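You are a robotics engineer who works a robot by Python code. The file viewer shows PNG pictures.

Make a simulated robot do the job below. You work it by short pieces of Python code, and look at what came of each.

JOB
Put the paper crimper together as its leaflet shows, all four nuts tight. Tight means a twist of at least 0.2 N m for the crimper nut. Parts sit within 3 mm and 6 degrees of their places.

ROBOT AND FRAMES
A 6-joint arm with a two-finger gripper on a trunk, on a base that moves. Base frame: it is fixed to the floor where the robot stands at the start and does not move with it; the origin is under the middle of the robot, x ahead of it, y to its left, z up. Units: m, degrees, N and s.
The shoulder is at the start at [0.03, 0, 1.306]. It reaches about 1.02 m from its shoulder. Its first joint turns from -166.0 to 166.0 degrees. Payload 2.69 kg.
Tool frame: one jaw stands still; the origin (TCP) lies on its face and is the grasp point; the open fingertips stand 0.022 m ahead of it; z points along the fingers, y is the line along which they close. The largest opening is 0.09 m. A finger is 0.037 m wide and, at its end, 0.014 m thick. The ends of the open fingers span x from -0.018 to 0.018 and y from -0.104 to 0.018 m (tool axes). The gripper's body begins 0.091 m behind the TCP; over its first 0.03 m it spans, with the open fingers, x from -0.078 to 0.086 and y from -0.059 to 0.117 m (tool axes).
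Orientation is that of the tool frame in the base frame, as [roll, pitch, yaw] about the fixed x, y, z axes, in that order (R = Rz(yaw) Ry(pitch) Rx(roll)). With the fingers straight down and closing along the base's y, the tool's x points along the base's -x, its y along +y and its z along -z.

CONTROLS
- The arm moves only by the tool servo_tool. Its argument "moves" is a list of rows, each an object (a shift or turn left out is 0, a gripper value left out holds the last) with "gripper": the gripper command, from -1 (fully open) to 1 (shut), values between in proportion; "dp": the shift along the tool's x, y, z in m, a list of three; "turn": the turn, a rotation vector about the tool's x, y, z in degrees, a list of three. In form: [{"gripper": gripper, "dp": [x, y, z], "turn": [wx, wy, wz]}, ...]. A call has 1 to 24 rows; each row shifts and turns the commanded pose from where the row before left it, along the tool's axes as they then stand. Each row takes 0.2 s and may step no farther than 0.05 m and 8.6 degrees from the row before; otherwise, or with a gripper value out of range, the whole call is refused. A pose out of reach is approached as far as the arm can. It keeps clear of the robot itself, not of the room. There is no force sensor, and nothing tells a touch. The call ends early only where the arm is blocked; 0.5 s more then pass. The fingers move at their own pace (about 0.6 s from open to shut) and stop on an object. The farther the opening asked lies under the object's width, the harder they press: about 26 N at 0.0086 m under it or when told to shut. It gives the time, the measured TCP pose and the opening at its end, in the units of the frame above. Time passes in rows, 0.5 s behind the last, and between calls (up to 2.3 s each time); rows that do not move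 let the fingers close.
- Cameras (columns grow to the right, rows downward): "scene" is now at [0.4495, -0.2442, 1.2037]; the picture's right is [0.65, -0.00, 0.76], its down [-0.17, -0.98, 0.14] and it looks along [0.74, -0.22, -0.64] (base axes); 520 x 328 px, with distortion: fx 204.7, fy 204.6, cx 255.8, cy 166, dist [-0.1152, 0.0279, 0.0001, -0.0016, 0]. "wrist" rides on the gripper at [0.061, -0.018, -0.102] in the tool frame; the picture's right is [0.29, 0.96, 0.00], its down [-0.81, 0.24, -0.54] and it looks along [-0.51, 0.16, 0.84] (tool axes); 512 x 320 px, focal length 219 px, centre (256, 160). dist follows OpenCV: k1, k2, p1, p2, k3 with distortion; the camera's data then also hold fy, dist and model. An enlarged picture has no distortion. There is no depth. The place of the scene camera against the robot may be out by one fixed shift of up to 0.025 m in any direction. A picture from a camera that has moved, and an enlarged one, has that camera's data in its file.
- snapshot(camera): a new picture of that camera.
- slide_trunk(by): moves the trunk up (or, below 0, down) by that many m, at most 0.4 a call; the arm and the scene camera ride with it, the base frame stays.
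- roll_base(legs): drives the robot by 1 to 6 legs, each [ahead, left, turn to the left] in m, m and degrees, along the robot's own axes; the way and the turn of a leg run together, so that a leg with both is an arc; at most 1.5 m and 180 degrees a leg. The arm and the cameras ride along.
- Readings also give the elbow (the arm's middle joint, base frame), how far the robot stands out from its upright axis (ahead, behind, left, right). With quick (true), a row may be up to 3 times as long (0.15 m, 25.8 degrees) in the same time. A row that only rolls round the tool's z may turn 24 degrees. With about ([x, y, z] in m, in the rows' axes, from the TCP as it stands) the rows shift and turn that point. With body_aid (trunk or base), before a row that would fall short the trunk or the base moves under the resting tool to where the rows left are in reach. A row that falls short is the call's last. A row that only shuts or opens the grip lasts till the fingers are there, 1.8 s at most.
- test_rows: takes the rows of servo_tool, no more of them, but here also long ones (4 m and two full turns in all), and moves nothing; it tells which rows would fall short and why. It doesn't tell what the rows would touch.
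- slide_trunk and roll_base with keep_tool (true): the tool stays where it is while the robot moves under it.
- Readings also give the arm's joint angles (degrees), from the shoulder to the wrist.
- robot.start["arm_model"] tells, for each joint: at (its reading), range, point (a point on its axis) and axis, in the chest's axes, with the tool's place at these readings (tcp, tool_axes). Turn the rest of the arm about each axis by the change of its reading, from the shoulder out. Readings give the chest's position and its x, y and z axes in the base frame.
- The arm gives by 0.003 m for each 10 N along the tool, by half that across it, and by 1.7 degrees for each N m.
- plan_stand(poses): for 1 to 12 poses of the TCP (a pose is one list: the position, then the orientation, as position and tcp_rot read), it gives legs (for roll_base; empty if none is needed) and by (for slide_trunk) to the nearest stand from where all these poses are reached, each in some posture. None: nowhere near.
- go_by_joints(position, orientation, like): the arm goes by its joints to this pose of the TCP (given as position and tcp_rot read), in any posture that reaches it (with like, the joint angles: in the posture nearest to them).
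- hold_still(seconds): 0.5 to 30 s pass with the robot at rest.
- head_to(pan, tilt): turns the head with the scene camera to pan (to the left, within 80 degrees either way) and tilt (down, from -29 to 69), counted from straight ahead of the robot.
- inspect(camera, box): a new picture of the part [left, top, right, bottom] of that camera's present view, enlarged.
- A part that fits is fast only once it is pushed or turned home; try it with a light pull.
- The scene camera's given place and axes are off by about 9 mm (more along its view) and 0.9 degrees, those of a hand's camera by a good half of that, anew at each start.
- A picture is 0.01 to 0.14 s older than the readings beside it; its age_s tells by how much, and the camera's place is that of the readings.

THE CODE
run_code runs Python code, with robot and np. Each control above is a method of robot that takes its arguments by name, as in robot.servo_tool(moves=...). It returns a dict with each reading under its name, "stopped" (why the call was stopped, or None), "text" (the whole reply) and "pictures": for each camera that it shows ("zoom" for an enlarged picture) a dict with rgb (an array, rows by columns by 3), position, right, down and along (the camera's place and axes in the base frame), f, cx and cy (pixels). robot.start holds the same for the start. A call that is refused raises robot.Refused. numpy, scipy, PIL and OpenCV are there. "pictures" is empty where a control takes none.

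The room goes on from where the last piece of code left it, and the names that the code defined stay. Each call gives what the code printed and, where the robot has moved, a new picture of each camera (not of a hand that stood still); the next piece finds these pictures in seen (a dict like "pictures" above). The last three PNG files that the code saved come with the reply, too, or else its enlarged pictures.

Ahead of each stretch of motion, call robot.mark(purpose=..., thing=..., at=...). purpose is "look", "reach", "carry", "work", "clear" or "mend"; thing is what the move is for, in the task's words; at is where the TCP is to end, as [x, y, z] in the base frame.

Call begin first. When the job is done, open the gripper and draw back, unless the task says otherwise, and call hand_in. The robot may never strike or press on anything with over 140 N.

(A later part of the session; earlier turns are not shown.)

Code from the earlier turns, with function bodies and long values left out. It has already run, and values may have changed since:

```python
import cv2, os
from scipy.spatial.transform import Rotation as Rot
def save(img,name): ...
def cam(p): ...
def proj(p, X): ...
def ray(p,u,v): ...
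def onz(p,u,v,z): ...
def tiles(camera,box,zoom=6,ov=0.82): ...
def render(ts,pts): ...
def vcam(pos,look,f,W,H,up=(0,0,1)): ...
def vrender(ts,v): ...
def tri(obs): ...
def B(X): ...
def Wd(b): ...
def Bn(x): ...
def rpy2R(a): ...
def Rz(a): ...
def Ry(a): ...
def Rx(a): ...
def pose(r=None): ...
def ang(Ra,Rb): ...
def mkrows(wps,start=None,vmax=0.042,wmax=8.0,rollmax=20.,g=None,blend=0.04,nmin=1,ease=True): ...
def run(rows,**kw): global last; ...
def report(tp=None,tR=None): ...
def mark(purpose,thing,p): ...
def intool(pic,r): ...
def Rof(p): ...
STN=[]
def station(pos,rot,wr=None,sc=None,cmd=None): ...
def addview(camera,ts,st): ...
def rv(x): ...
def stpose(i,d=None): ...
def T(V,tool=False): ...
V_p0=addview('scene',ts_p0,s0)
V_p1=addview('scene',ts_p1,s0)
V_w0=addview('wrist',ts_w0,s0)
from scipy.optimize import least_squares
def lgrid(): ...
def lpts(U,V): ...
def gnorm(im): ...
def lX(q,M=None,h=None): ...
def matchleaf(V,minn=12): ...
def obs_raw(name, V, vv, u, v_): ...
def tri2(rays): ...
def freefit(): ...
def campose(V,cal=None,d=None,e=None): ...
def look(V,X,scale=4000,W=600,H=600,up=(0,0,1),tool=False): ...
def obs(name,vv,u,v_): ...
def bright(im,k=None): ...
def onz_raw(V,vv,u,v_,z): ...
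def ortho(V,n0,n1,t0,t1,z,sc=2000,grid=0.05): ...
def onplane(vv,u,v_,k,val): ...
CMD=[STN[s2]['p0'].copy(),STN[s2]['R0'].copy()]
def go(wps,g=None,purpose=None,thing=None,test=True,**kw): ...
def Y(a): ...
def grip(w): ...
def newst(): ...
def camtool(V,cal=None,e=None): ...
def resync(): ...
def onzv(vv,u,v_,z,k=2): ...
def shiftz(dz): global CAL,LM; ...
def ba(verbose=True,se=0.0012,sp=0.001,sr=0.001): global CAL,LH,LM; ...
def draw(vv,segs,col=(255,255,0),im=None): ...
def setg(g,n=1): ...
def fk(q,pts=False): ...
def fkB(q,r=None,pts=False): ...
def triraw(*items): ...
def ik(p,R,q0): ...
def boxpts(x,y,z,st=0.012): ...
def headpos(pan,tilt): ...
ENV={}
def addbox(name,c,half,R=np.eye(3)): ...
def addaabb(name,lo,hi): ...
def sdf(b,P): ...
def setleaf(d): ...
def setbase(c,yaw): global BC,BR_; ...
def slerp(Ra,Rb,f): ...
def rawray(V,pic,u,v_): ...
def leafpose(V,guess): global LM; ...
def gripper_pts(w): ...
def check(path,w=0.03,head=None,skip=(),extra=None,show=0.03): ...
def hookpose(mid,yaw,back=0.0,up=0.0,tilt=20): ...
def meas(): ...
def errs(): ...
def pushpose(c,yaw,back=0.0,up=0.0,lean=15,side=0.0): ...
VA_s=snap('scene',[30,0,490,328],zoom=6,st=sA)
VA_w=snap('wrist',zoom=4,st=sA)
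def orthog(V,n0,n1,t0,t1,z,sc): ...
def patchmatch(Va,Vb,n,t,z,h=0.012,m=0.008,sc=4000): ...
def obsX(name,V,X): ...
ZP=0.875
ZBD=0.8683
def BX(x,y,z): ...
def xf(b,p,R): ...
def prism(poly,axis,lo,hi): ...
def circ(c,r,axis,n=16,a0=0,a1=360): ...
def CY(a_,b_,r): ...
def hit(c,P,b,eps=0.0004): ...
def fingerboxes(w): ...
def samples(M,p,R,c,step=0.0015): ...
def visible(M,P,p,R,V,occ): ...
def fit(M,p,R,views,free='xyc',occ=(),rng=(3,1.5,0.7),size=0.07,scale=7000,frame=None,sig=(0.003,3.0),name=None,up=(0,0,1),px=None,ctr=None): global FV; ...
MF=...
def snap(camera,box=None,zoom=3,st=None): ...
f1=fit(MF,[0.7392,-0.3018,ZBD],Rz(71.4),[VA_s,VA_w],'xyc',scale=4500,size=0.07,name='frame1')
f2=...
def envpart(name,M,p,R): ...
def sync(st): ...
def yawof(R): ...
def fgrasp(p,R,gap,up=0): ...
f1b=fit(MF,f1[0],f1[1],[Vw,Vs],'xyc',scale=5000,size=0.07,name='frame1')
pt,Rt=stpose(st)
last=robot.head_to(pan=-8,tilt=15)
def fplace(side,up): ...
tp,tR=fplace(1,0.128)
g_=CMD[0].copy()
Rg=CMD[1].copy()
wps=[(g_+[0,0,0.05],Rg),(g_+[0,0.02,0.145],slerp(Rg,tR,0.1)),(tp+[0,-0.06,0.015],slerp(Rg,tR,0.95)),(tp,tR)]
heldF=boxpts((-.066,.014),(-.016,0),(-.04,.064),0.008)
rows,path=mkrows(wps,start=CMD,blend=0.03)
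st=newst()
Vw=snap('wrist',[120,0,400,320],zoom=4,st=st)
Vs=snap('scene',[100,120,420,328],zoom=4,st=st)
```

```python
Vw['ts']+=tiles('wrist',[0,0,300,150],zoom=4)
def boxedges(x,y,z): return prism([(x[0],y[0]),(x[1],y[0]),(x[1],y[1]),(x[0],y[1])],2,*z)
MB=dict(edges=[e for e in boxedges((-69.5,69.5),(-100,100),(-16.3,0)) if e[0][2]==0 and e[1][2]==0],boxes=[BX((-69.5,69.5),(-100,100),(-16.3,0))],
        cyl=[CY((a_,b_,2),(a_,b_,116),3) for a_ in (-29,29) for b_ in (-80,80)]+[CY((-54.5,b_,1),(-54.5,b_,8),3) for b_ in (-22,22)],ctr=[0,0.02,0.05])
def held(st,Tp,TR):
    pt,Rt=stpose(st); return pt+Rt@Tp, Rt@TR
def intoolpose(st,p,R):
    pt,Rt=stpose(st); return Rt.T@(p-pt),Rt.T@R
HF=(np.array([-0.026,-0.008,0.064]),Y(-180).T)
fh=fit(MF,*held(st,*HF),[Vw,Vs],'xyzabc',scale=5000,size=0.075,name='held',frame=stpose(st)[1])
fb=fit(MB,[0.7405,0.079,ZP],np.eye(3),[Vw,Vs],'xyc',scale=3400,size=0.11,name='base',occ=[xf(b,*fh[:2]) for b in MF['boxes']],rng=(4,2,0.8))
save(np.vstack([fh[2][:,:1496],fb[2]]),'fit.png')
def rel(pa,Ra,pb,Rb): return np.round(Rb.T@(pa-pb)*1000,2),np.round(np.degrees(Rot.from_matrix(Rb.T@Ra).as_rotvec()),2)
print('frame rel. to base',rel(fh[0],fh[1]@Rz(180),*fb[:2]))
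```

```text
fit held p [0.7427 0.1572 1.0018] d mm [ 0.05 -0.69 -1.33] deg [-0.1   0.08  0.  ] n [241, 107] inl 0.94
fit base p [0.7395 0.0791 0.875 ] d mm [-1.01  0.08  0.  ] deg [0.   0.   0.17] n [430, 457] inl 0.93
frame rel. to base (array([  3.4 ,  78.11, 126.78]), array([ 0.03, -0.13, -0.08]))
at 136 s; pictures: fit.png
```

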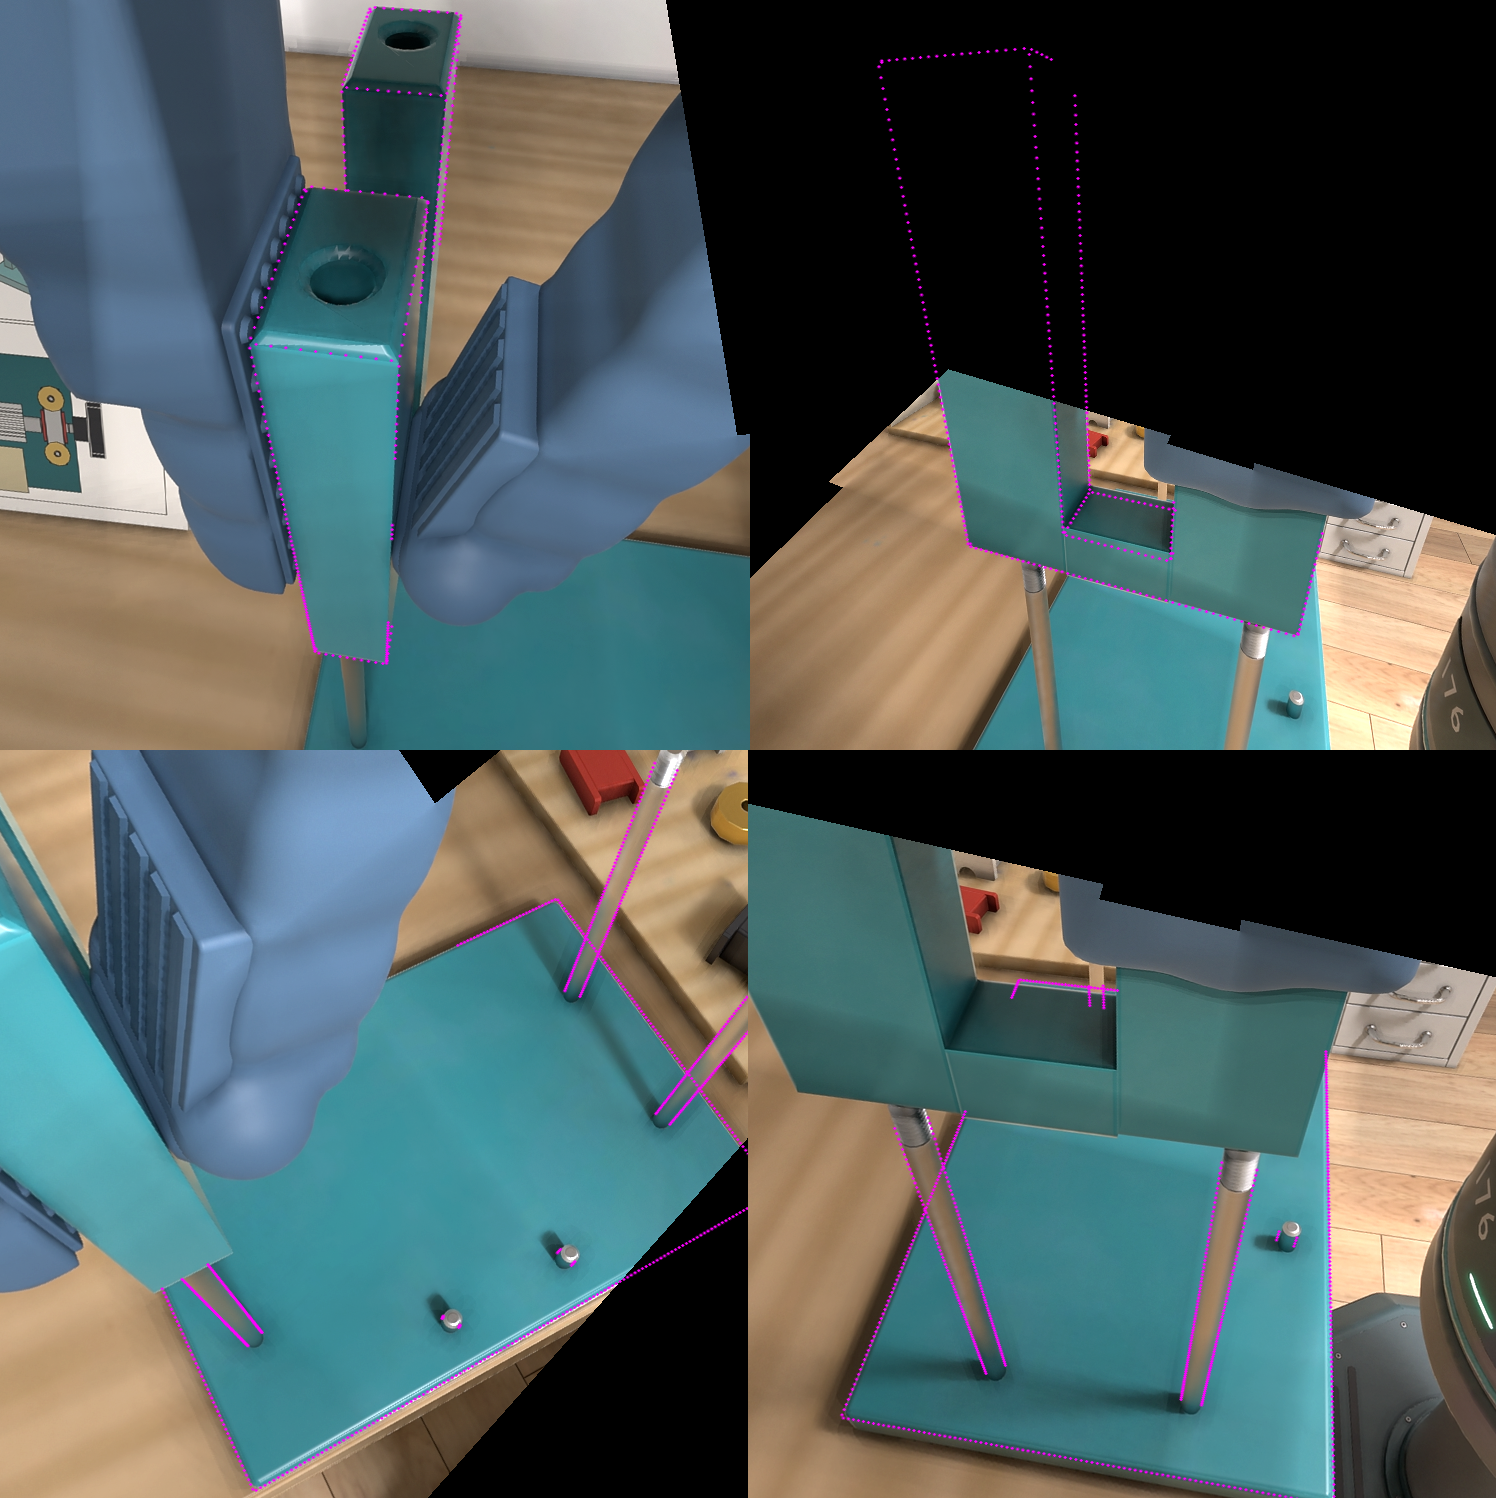

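```python
def moveheld(st,hp,hR,tp_,tR_,via=(),**kw):
    """shift the tool so that the held part goes from (hp,hR), as seen at station st, to (tp_,tR_)"""
    pt,Rt=stpose(st); sync(st); wps=[]
    for q,Rq in list(via)+[(tp_,tR_)]:
        dR=Rq@hR.T; wps.append((np.array(q)+dR@(pt-hp),dR@Rt))
    return go(wps,**kw)
def measframe(HF,bp,bR,show=True):
    st=newst(); Vw=snap('wrist',[0,0,330,320],zoom=3,st=st); Vs=snap('scene',[150,130,400,328],zoom=4,st=st)
    fh=fit(MF,*held(st,*HF),[Vw,Vs],'xyzabc',scale=5000,size=0.075,name='held',frame=stpose(st)[1],rng=(1.5,0.7),sig=(0.001,1))
    fb=fit(MB,bp,bR,[Vw,Vs],'xyc',scale=3400,size=0.11,name='base',occ=[xf(b,*fh[:2]) for b in MF['boxes']],rng=(2.5,1.2,0.7))
    print('frame rel. to base',rel(fh[0],fh[1]@Rz(180),*fb[:2]))
    return st,fh,fb,Vw,Vs
HF=intoolpose(st,*fh[:2])
r=moveheld(st,*fh[:2],fb[0]+fb[1]@[0,0.08,0.1225],fb[1]@Rz(180),purpose='carry',thing='side frame',vmax=0.003)
st,fh,fb,Vw,Vs=measframe(HF,*fb[:2])
save(fb[2][:,748:],'fit.png')
```

```text
p [0.7128 0.1696 1.0609] open 0.0158 J [-32.2, -2.6, 0.0, 115.0, -0.1, 67.7, 33.8] err mm [-0.3  1.8  0.8] rot [-0.1   0.28  0.03]
fit held p [0.7392 0.1597 0.9983] d mm [-0.07 -0.05  0.03] deg [ 0.01 -0.01  0.03] n [241, 135] inl 0.95
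fit base p [0.7388 0.0796 0.875 ] d mm [-0.71  0.53  0.  ] deg [ 0.    0.   -0.12] n [330, 397] inl 0.91
frame rel. to base (array([  0.47,  80.12, 123.29]), array([-0.11,  0.08, -0.06]))
at 137 s; pictures: scene, wrist, fit.png
```

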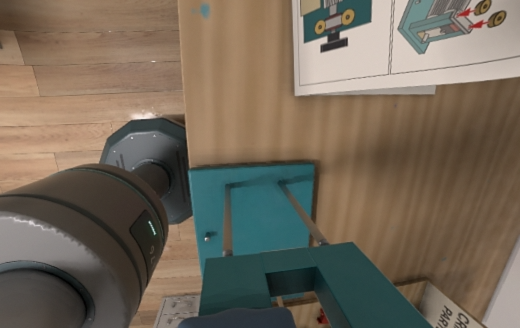

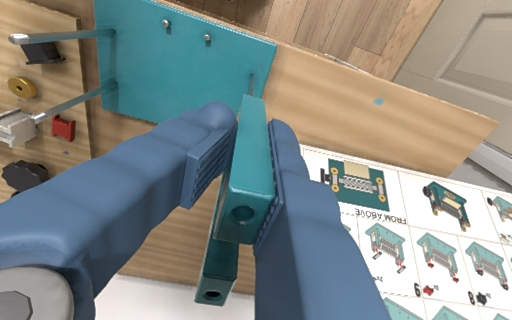

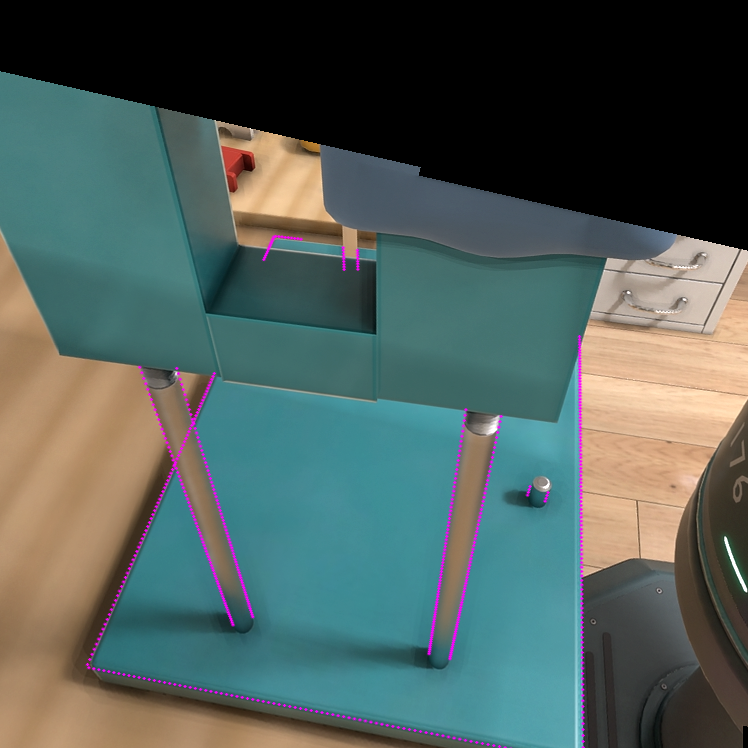

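```python
r=moveheld(st,*fh[:2],fb[0]+fb[1]@[0,0.08,0.108],fb[1]@Rz(180),purpose='carry',thing='side frame',vmax=0.005)
p,R=errs()
if p[2]-CMD[0][2]<0.003:
    r=go([(CMD[0]-[0,0,0.1085],CMD[1])],vmax=0.014)
    errs()
    st,fh,fb,Vw,Vs=measframe(HF,*fb[:2])
    save(fb[2],'fit.png')
```

```text
p [0.7126 0.1674 1.0455] open 0.0158 J [-32.2, -2.0, 0.0, 116.7, -0.1, 65.4, 33.7] err mm [-0.  -1.  -0.2] rot [-0.11  0.27  0.11]
settled err mm [ 0.4 -0.7 -0.3] rot [-0.08  0.17 -0.09]
p [0.7132 0.1683 0.9382] open 0.0158 J [-32.3, 5.3, 0.0, 126.7, -0.2, 48.0, 34.0] err mm [ 0.6 -0.1  1. ] rot [-0.11  0.17  0.11]
settled err mm [-0.2 -0.5  1.5] rot [-0.19  0.07 -0.08]
fit held p [0.7388 0.159  0.8761] d mm [-0.44  0.02 -0.1 ] deg [-0.06 -0.26  0.06] n [218, 111] inl 0.92
fit base p [0.7385 0.0791 0.875 ] d mm [-0.27 -0.55  0.  ] deg [0.   0.   0.07] n [100, 29] inl 0.93
frame rel. to base (array([ 0.47, 79.9 ,  1.1 ]), array([-0.12, -0.18, -0.17]))
at 141 s; pictures: scene, wrist, fit.png
```

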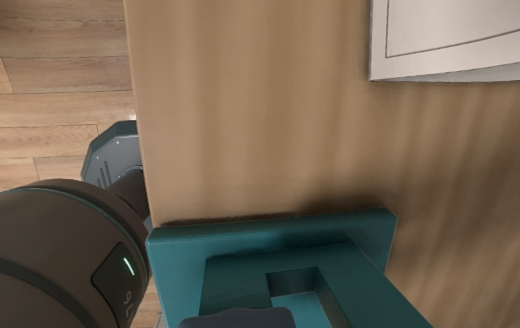

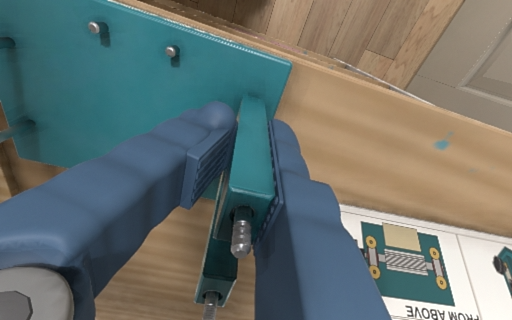

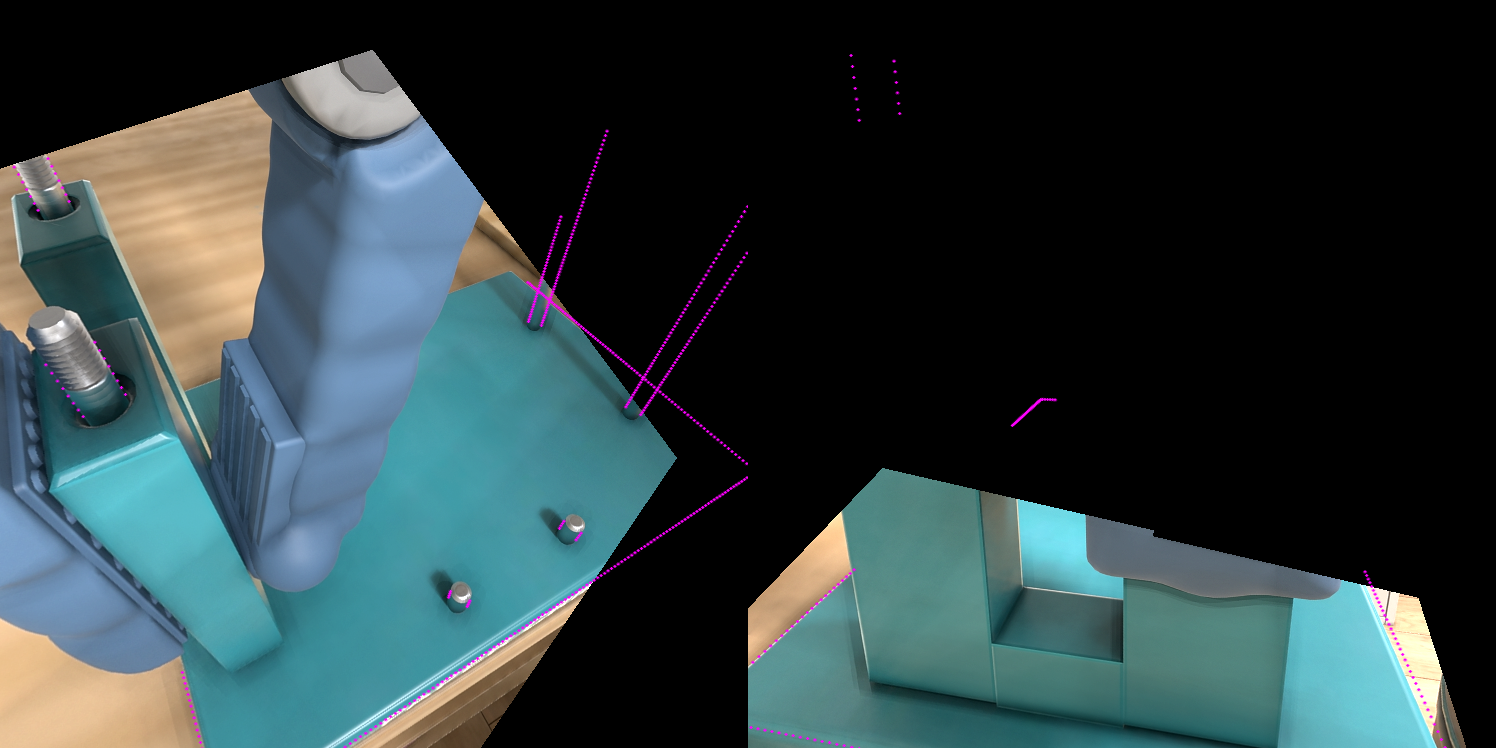

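```python
setbase(fb[0][:2],yawof(fb[1])); BP=np.array([0.7388,0.0793,ZP]); BRot=Rz(0.12)
envpart('fL',MF,BP+BRot@[0,0.08,0],BRot)
def release(w,thing,to):
    mark('clear',thing,to); return setg(grip(w))
g_=CMD[0].copy(); Rg=CMD[1].copy()
release(0.04,'side frame',g_+[0,0.005,0.1])
e1=fgrasp(*f2[:2],0.008,0.09)
wps=[(g_+[0,0.005,0.008],Rg),(g_+[0,0.005,0.10],Rg),([0.74,-0.15,1.045],slerp(Rg,e1[1],0.6)),e1,fgrasp(*f2[:2],0.006,0.04),fgrasp(*f2[:2],0.004)]
rows,path=mkrows(wps,start=CMD,blend=0.02); check(path,0.04)
r=go(wps,purpose='reach',thing='side frame',blend=0.02)
st=newst(); errs(); Vw=snap('wrist',[120,0,330,320],zoom=3,st=st)
f2b=fit(MF,f2[0],f2[1],[Vw],'xyc',scale=5000,size=0.07,name='frame2')
save(f2b[2],'fit.png'); print(rel(*f2b[:2],*stpose(st)))
```

```text
p [0.7114 0.1674 0.9365] open 0.0397 J [-32.4, 5.4, 0.0, 127.0, -0.3, 47.7, 34.0] err mm [-1.2 -1.  -0.7] rot [-0.21  0.27  0.11]
J range [-32.  -8.  97.   0.  51.  34.] [ 43.  23. 125.   0.  66.  69.]
[(('fix', 'f2:1'), 4, 19), (('fix', 'fL:0'), 6, 0), (('fix', 'rod2'), 11, 0), (('mov', 'fL:0'), 17, 0), (('mov', 'f2:1'), 18, 17), (('fix', 'f2:0'), 19, 19), (('fix', 'fL:1'), 20, 0), (('mov', 'rod2'), 21, 0), (('mov', 'rod0'), 25, 5), (('mov', 'fL:1'), 27, 0), (('fix', 'rod0'), 27, 7), (('mov', 'f2:0'), 27, 17)]
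p [ 0.7808 -0.3838  0.9348] open 0.0397 J [43.0, 21.6, 0.0, 104.5, 0.1, 53.9, 68.5] err mm [-0.4  0.5  2.5] rot [ 0.13  0.06 -0.06]
settled err mm [-0.4 -0.4  1.5] rot [ 0.08  0.17 -0.1 ]
fit frame2 p [ 0.7616 -0.403   0.8683] d mm [0.57 1.56 0.  ] deg [ 0.    0.   -0.05] n [356] inl 0.83
(array([-23.85, -11.47,  65.53]), array([179.81,  -0.09,   0.02]))
at 147 s; pictures: scene, wrist, fit.png
```

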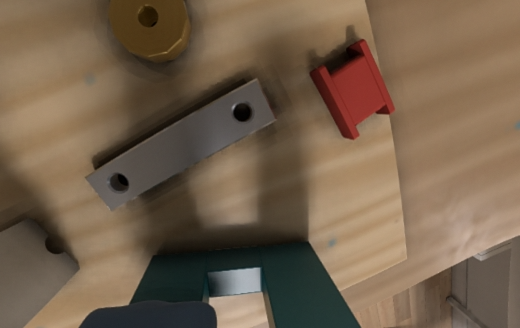

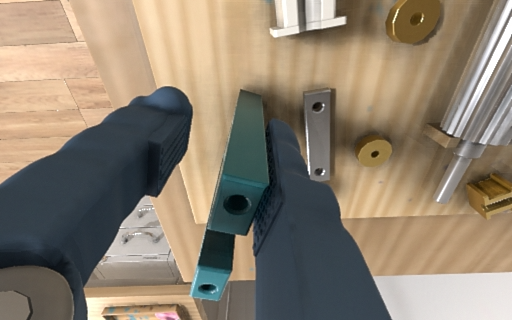

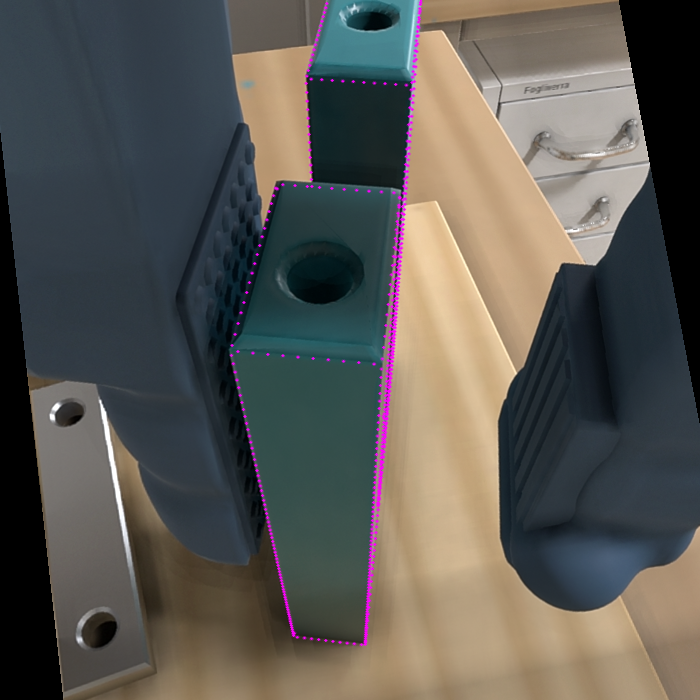

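```python
sync(st)
r=go([fgrasp(*f2b[:2],0.0008)],purpose='reach',thing='side frame',vmax=0.01)
setg(1.0); envpart('f2',None,0,0)
tp,tR=fgrasp(BP+BRot@[0,-0.08,0],BRot@Rz(180),0.0007,0.1265)
g_=CMD[0].copy(); Rg=CMD[1].copy()
wps=[(g_+[0,0,0.05],Rg),(g_+[-0.01,0.05,0.135],slerp(Rg,tR,0.15)),(tp+[0,-0.06,0.015],slerp(Rg,tR,0.95)),(tp,tR)]
rows,path=mkrows(wps,start=CMD,blend=0.03); check(path+[(tp-[0,0,0.126],tR)],0.016,extra=heldF)
r=go(wps,purpose='carry',thing='side frame',blend=0.03,vmax=0.038)
st,fh,fb,Vw,Vs=measframe(HF,BP,BRot)
save(np.hstack([fh[2][:748,:750],fb[2][:,748:]]),'fit.png')
```

```text
p [ 0.7786 -0.3812  0.9318] open 0.0397 J [42.9, 21.4, 0.0, 105.1, 0.1, 53.4, 68.6] err mm [-0.2  0.5 -0.5] rot [ 0.13  0.06 -0.01]
p [ 0.779  -0.3813  0.9313] open 0.0156 J [42.9, 21.3, 0.0, 105.2, 0.1, 53.5, 68.7] err mm [ 0.3  0.3 -1. ] rot [ 0.13  0.06 -0.01]
J range [ -7. -12. 100.   0.  47.   5.] [ 43.  21. 135.   0.  70.  69.]
[(('held', 'rod0'), 0, 18), (('held', 'rod1'), 0, 18), (('held', 'plate'), 1, 18), (('mov', 'rod0'), 4, 18), (('fix', 'rod0'), 6, 18), (('held', 'bench'), 16, 18), (('held', 'board'), 23, 0), (('head', 'rod2'), 28, 18)]
p [0.7132 0.0082 1.0631] open 0.0156 J [-8.0, -11.3, 0.0, 123.1, 0.0, 68.2, 9.6] err mm [ 0.2  0.2 -2.4] rot [ 0.   -0.1  -0.22]
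fit held p [0.7397 0.0001 1.0005] d mm [-0.45  0.1  -0.26] deg [-0.09 -0.28  0.01] n [216, 130] inl 0.94
fit base p [0.7395 0.0783 0.875 ] d mm [ 0.67 -1.    0.  ] deg [0.   0.   0.06] n [94, 230] inl 0.81
frame rel. to base (array([ -0.05, -78.23, 125.46]), array([ 0.09, -0.28, -0.23]))
at 153 s; pictures: scene, wrist, fit.png
```

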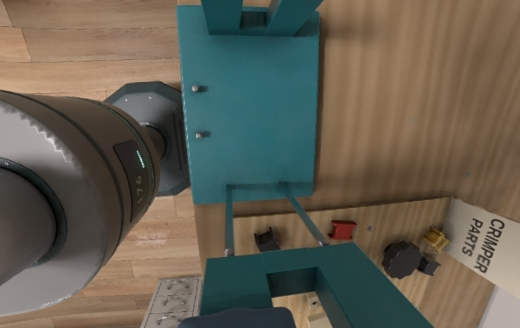

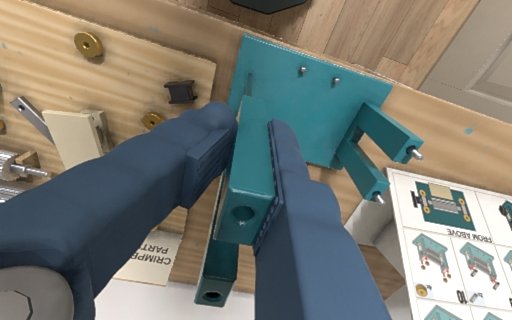

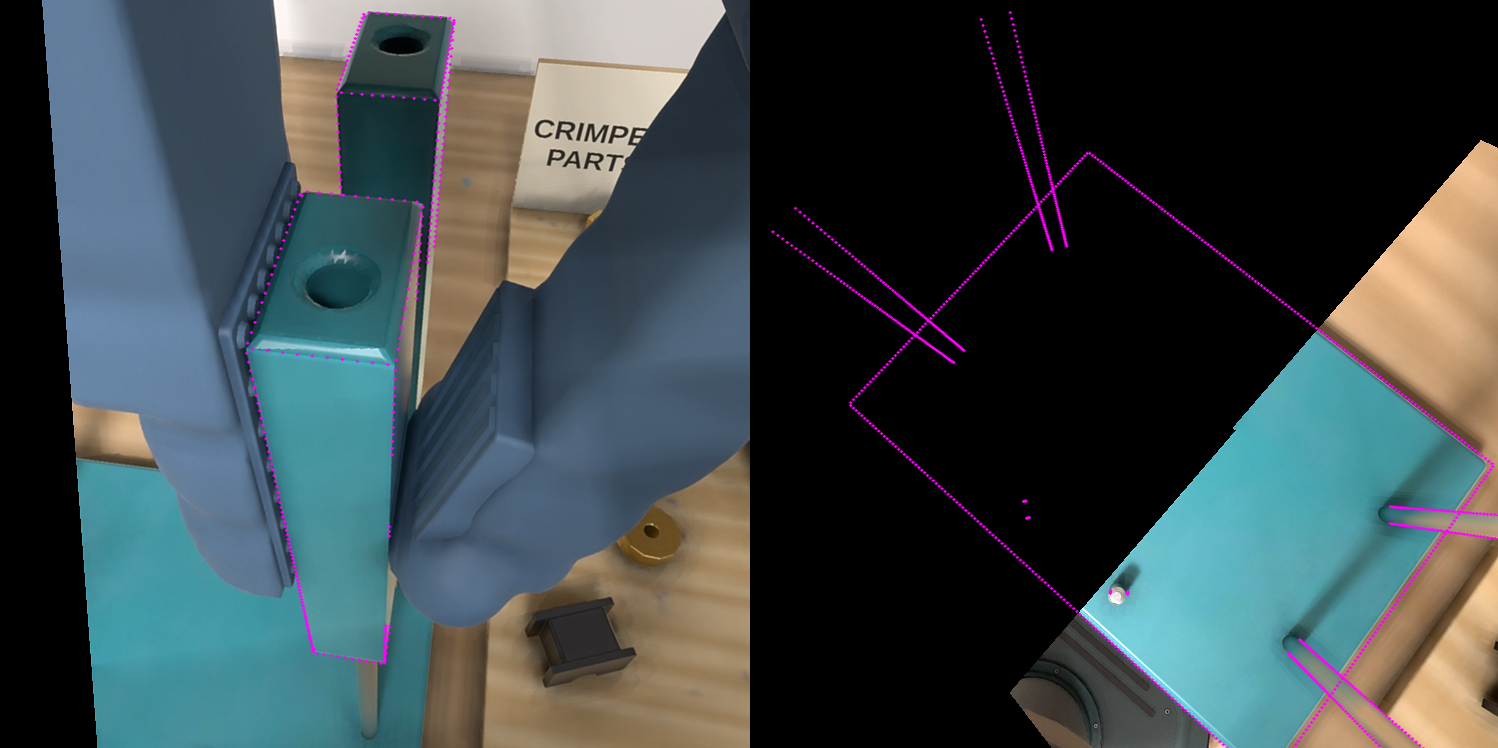

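```python
Vw['ts']+=tiles('wrist',[280,0,480,220],zoom=3); Vs['ts']+=tiles('scene',[150,0,340,140],zoom=4)
def fitbase(views,bp=None,bR=None,occ=(),rng=(2.5,1.2,0.7),ctr=None):
    return fit(MB,BP if bp is None else bp,BRot if bR is None else bR,views,'xyzc',scale=3200,size=0.125,name='base',occ=list(occ)+[b for k,b in ENV.items() if ':' in k],rng=rng,ctr=ctr or [0,0,0.03])
fb=fitbase([Vw,Vs],occ=[xf(b,*fh[:2]) for b in MF['boxes']])
print('frame rel. to base',rel(fh[0],fh[1]@Rz(180),*fb[:2])); save(fb[2],'fit.png')
```

```text
fit base p [0.7396 0.0783 0.8736] d mm [ 0.84 -0.98 -1.4 ] deg [ 0.    0.   -0.03] n [141, 509] inl 0.79
frame rel. to base (array([ -0.08, -78.26, 126.86]), array([ 0.09, -0.28, -0.13]))
at 153 s; pictures: fit.png
```

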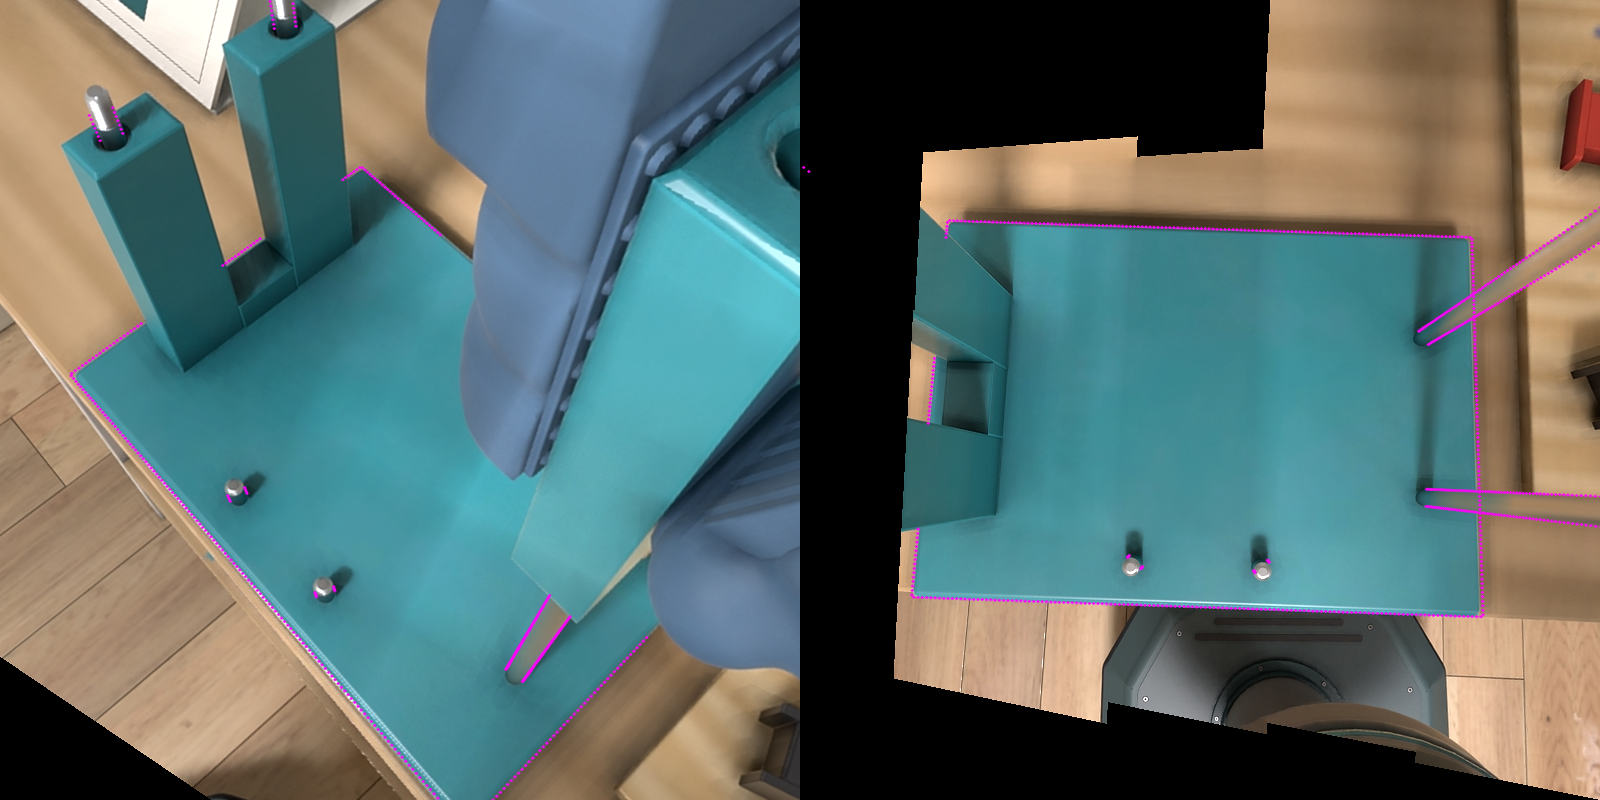

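```python
HF=intoolpose(st,*fh[:2])
r=moveheld(st,*fh[:2],fb[0]+fb[1]@[0,-0.08,0.1225],fb[1]@Rz(180),purpose='carry',thing='side frame',vmax=0.003)
st=newst(); Vw=snap('wrist',[150,0,480,320],zoom=3,st=st); Vs=snap('scene',[150,0,400,328],zoom=3.5,st=st)
fh=fit(MF,*held(st,*HF),[Vw,Vs],'xyzabc',scale=5000,size=0.075,name='held',frame=stpose(st)[1],rng=(1.5,0.7),sig=(0.001,1))
fb=fitbase([Vw,Vs],occ=[xf(b,*fh[:2]) for b in MF['boxes']])
d,a_=rel(fh[0],fh[1]@Rz(180),*fb[:2]); print(d,a_)
if abs(d[0])<1.2 and abs(d[1]+80)<1.2:
    r=moveheld(st,*fh[:2],fb[0]+fb[1]@[0,-0.08,0.108],fb[1]@Rz(180),vmax=0.005)
    p,R=errs()
    if p[2]-CMD[0][2]<0.003:
        r=go([(CMD[0]-[0,0,0.1085],CMD[1])],vmax=0.014); errs()
        st=newst(); Vw=snap('wrist',[150,0,480,320],zoom=3,st=st); Vs=snap('scene',[100,0,440,328],zoom=3,st=st)
        fh=fit(MF,*held(st,*HF),[Vw,Vs],'xyzabc',scale=5000,size=0.075,name='held',frame=stpose(st)[1],rng=(1.5,0.7),sig=(0.001,1))
        fb=fitbase([Vw,Vs],occ=[xf(b,*fh[:2]) for b in MF['boxes']]); print(rel(fh[0],fh[1]@Rz(180),*fb[:2]))
save(fh[2],'fit.png')
```

```text
p [0.7133 0.0074 1.0588] open 0.0156 J [-7.5, -11.2, 0.0, 123.7, 0.0, 67.5, 9.1] err mm [-0.3  0.3  0.2] rot [ 0.19 -0.3  -0.2 ]
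fit held p [ 0.7395 -0.0022  0.9963] d mm [-0.06  0.13  0.11] deg [-0.06  0.09 -0.02] n [231, 119] inl 0.92
fit base p [0.7396 0.0791 0.8738] d mm [ 0.83 -0.2  -1.21] deg [0.   0.   0.02] n [126, 376] inl 0.87
[ -0.34 -81.29 122.52] [ 0.11 -0.18 -0.26]
at 154 s; pictures: scene, wrist, fit.png
```

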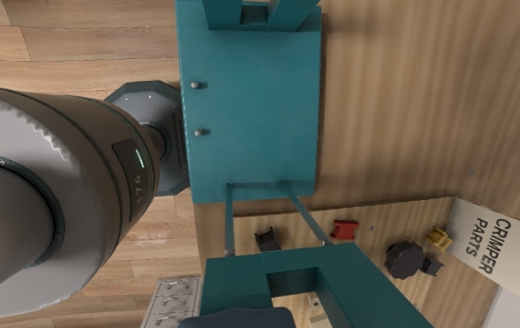

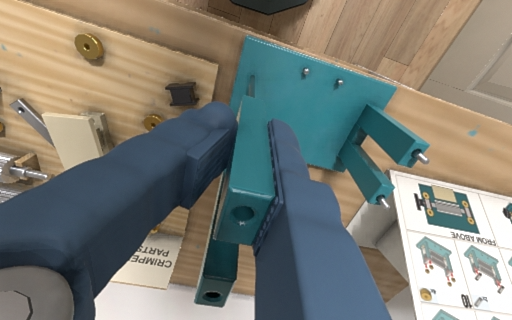

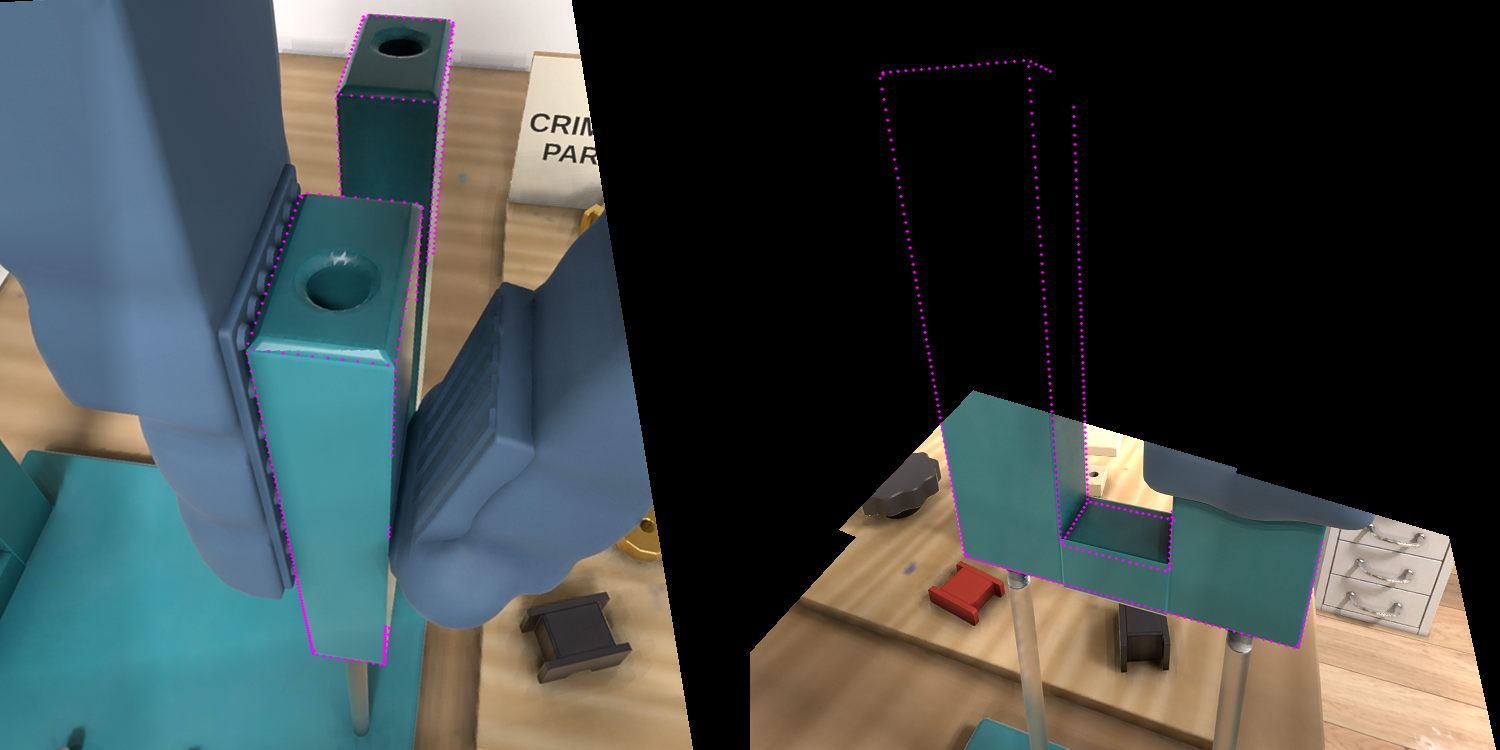

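```python
r=moveheld(st,*fh[:2],fb[0]+fb[1]@[0,-0.0803,0.108],fb[1]@Rz(180),via=[(fb[0]+fb[1]@[0,-0.0803,0.121],fb[1]@Rz(180))],vmax=0.004,blend=0.001)
p,R=errs()
if p[2]-CMD[0][2]<0.003:
    r=go([(CMD[0]-[0,0,0.1085],CMD[1])],vmax=0.014); errs()
    st=newst(); Vw=snap('wrist',[150,0,480,320],zoom=3,st=st); Vs=snap('scene',[100,0,440,328],zoom=3,st=st)
    fh=fit(MF,*held(st,*HF),[Vw,Vs],'xyzabc',scale=5000,size=0.075,name='held',frame=stpose(st)[1],rng=(1.5,0.7),sig=(0.001,1))
    fb=fitbase([Vw,Vs],occ=[xf(b,*fh[:2]) for b in MF['boxes']]); print(rel(fh[0],fh[1]@Rz(180),*fb[:2]))
    save(fh[2],'fit.png')
```

```text
p [0.7131 0.0085 1.045 ] open 0.0156 J [-8.1, -10.3, 0.0, 125.2, -0.5, 65.3, 9.4] err mm [-0.4  1.   0.7] rot [-0.25 -0.02  0.37]
settled err mm [-0.3  0.2  0.4] rot [-0.34  0.2   0.33]
p [0.7137 0.0094 0.9398] open 0.0156 J [-8.0, -2.3, 0.0, 135.6, -0.5, 46.9, 9.4] err mm [0.2 2.  4. ] rot [-0.15  0.08  0.37]
settled err mm [-0.5  0.6  3.2] rot [-0.29  0.09  0.31]
fit held p [ 0.7394 -0.001   0.8767] d mm [-0.2  -0.17 -0.07] deg [ 0.17 -0.13  0.  ] n [224, 111] inl 0.91
fit base p [0.7394 0.0797 0.8744] d mm [ 0.63  0.35 -0.64] deg [0.   0.   0.13] n [93, 140] inl 0.82
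(array([ -0.39, -80.68,   2.3 ]), array([-0.52, -0.13,  0.18]))
at 157 s; pictures: scene, wrist, fit.png
```

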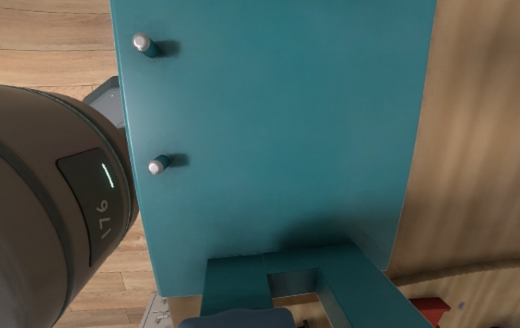

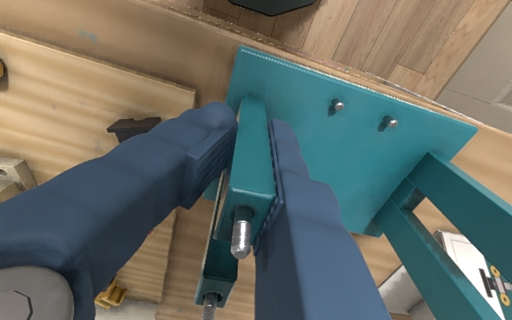

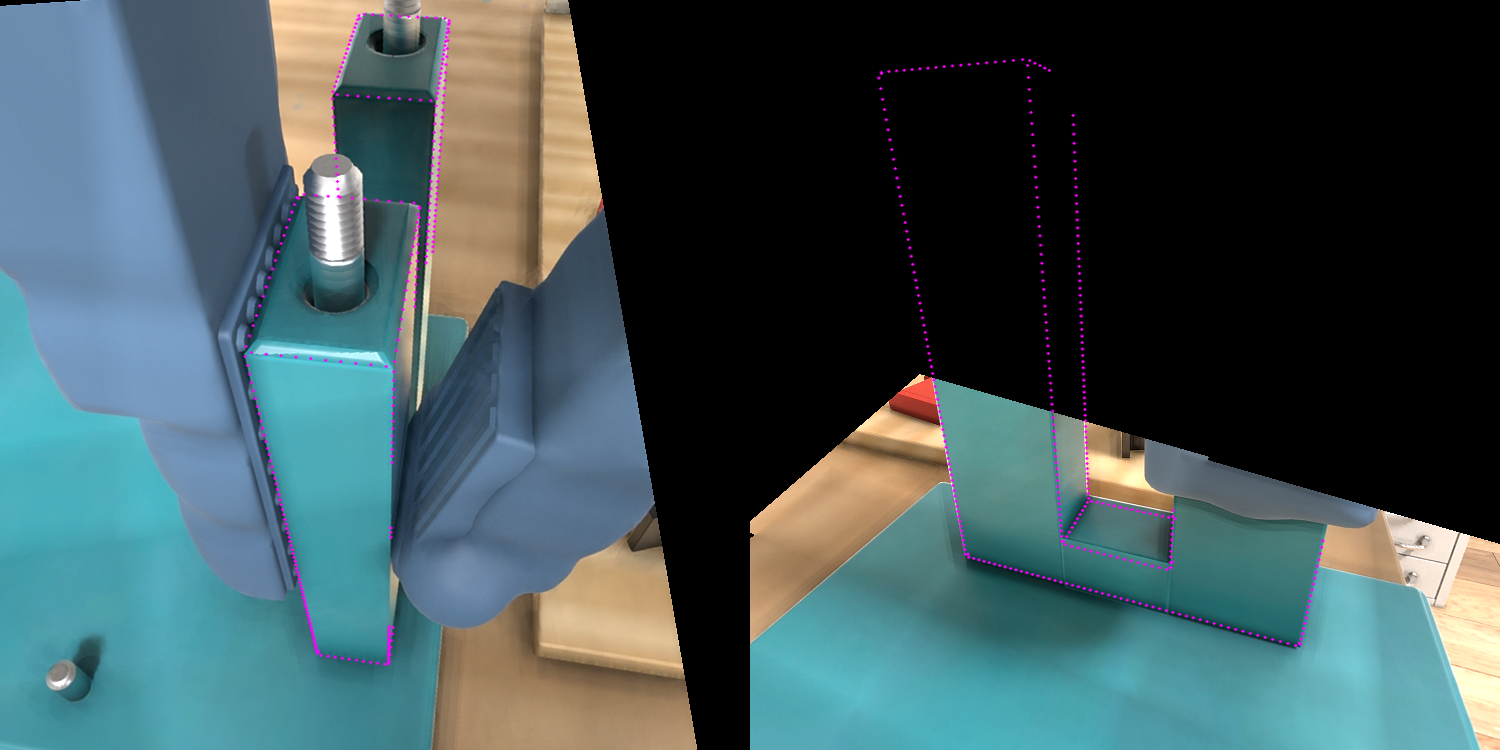

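```python
def MBear(h,L=34,W=24,core=24,ch=17.4,top=0,bot=0,r=5.3):
    hl,hw,hc,hh=L/2,W/2,core/2,ch/2
    poly=[(-hl,-hw),(hl,-hw),(hl,-hh),(hc,-hh),(hc,hh),(hl,hh),(hl,hw),(-hl,hw),(-hl,hh),(-hc,hh),(-hc,-hh),(-hl,-hh)]
    E=[]
    for a_,b_ in prism(poly,2,0,h):
        if abs(a_[0]-b_[0])>0.02 and ((top and a_[2]>0) or (bot and a_[2]==0)):
            s_=np.sign(a_[0]); E+=[(a_,np.array([s_*(r+1)/1000,a_[1],a_[2]])),(np.array([-s_*(r+1)/1000,a_[1],a_[2]]),b_)]
        else: E.append((a_,b_))
    return dict(edges=E,boxes=[BX((-hl,hl),(-hw,-hh),(0,h)),BX((-hl,hl),(hh,hw),(0,h)),BX((-hc,hc),(-hh-1,hh+1),(0,h))],ctr=[0,0,h/2000],h=h/1000,W=W/1000)
for V in (V_p0,V_p1,V_w0): V['w']=0.09
w2=fit(MBear(40,top=1,bot=1),[0.803,-0.3195,ZBD],Rz(7),[VA_s,V_p1],'',scale=9000,size=0.04)
w1=fit(MBear(40,top=1,bot=1),[0.862,-0.118,ZBD],Rz(-10),[V_p0,V_p1],'',scale=9000,size=0.04)
b1=fit(MBear(20,top=1),[1.02,-0.107,ZBD],Rz(-50),[VA_s,V_p1],'',scale=9000,size=0.04)
b2=fit(MBear(20,top=1),[0.99,-0.472,ZBD],Rz(-10),[V_p0,VA_w],'',scale=9000,size=0.04)
save(np.vstack([w2[2],w1[2]]),'bw.png'); save(np.vstack([b1[2],b2[2]]),'bb.png')
```

```text
at 157 s; pictures: bw.png, bb.png
```

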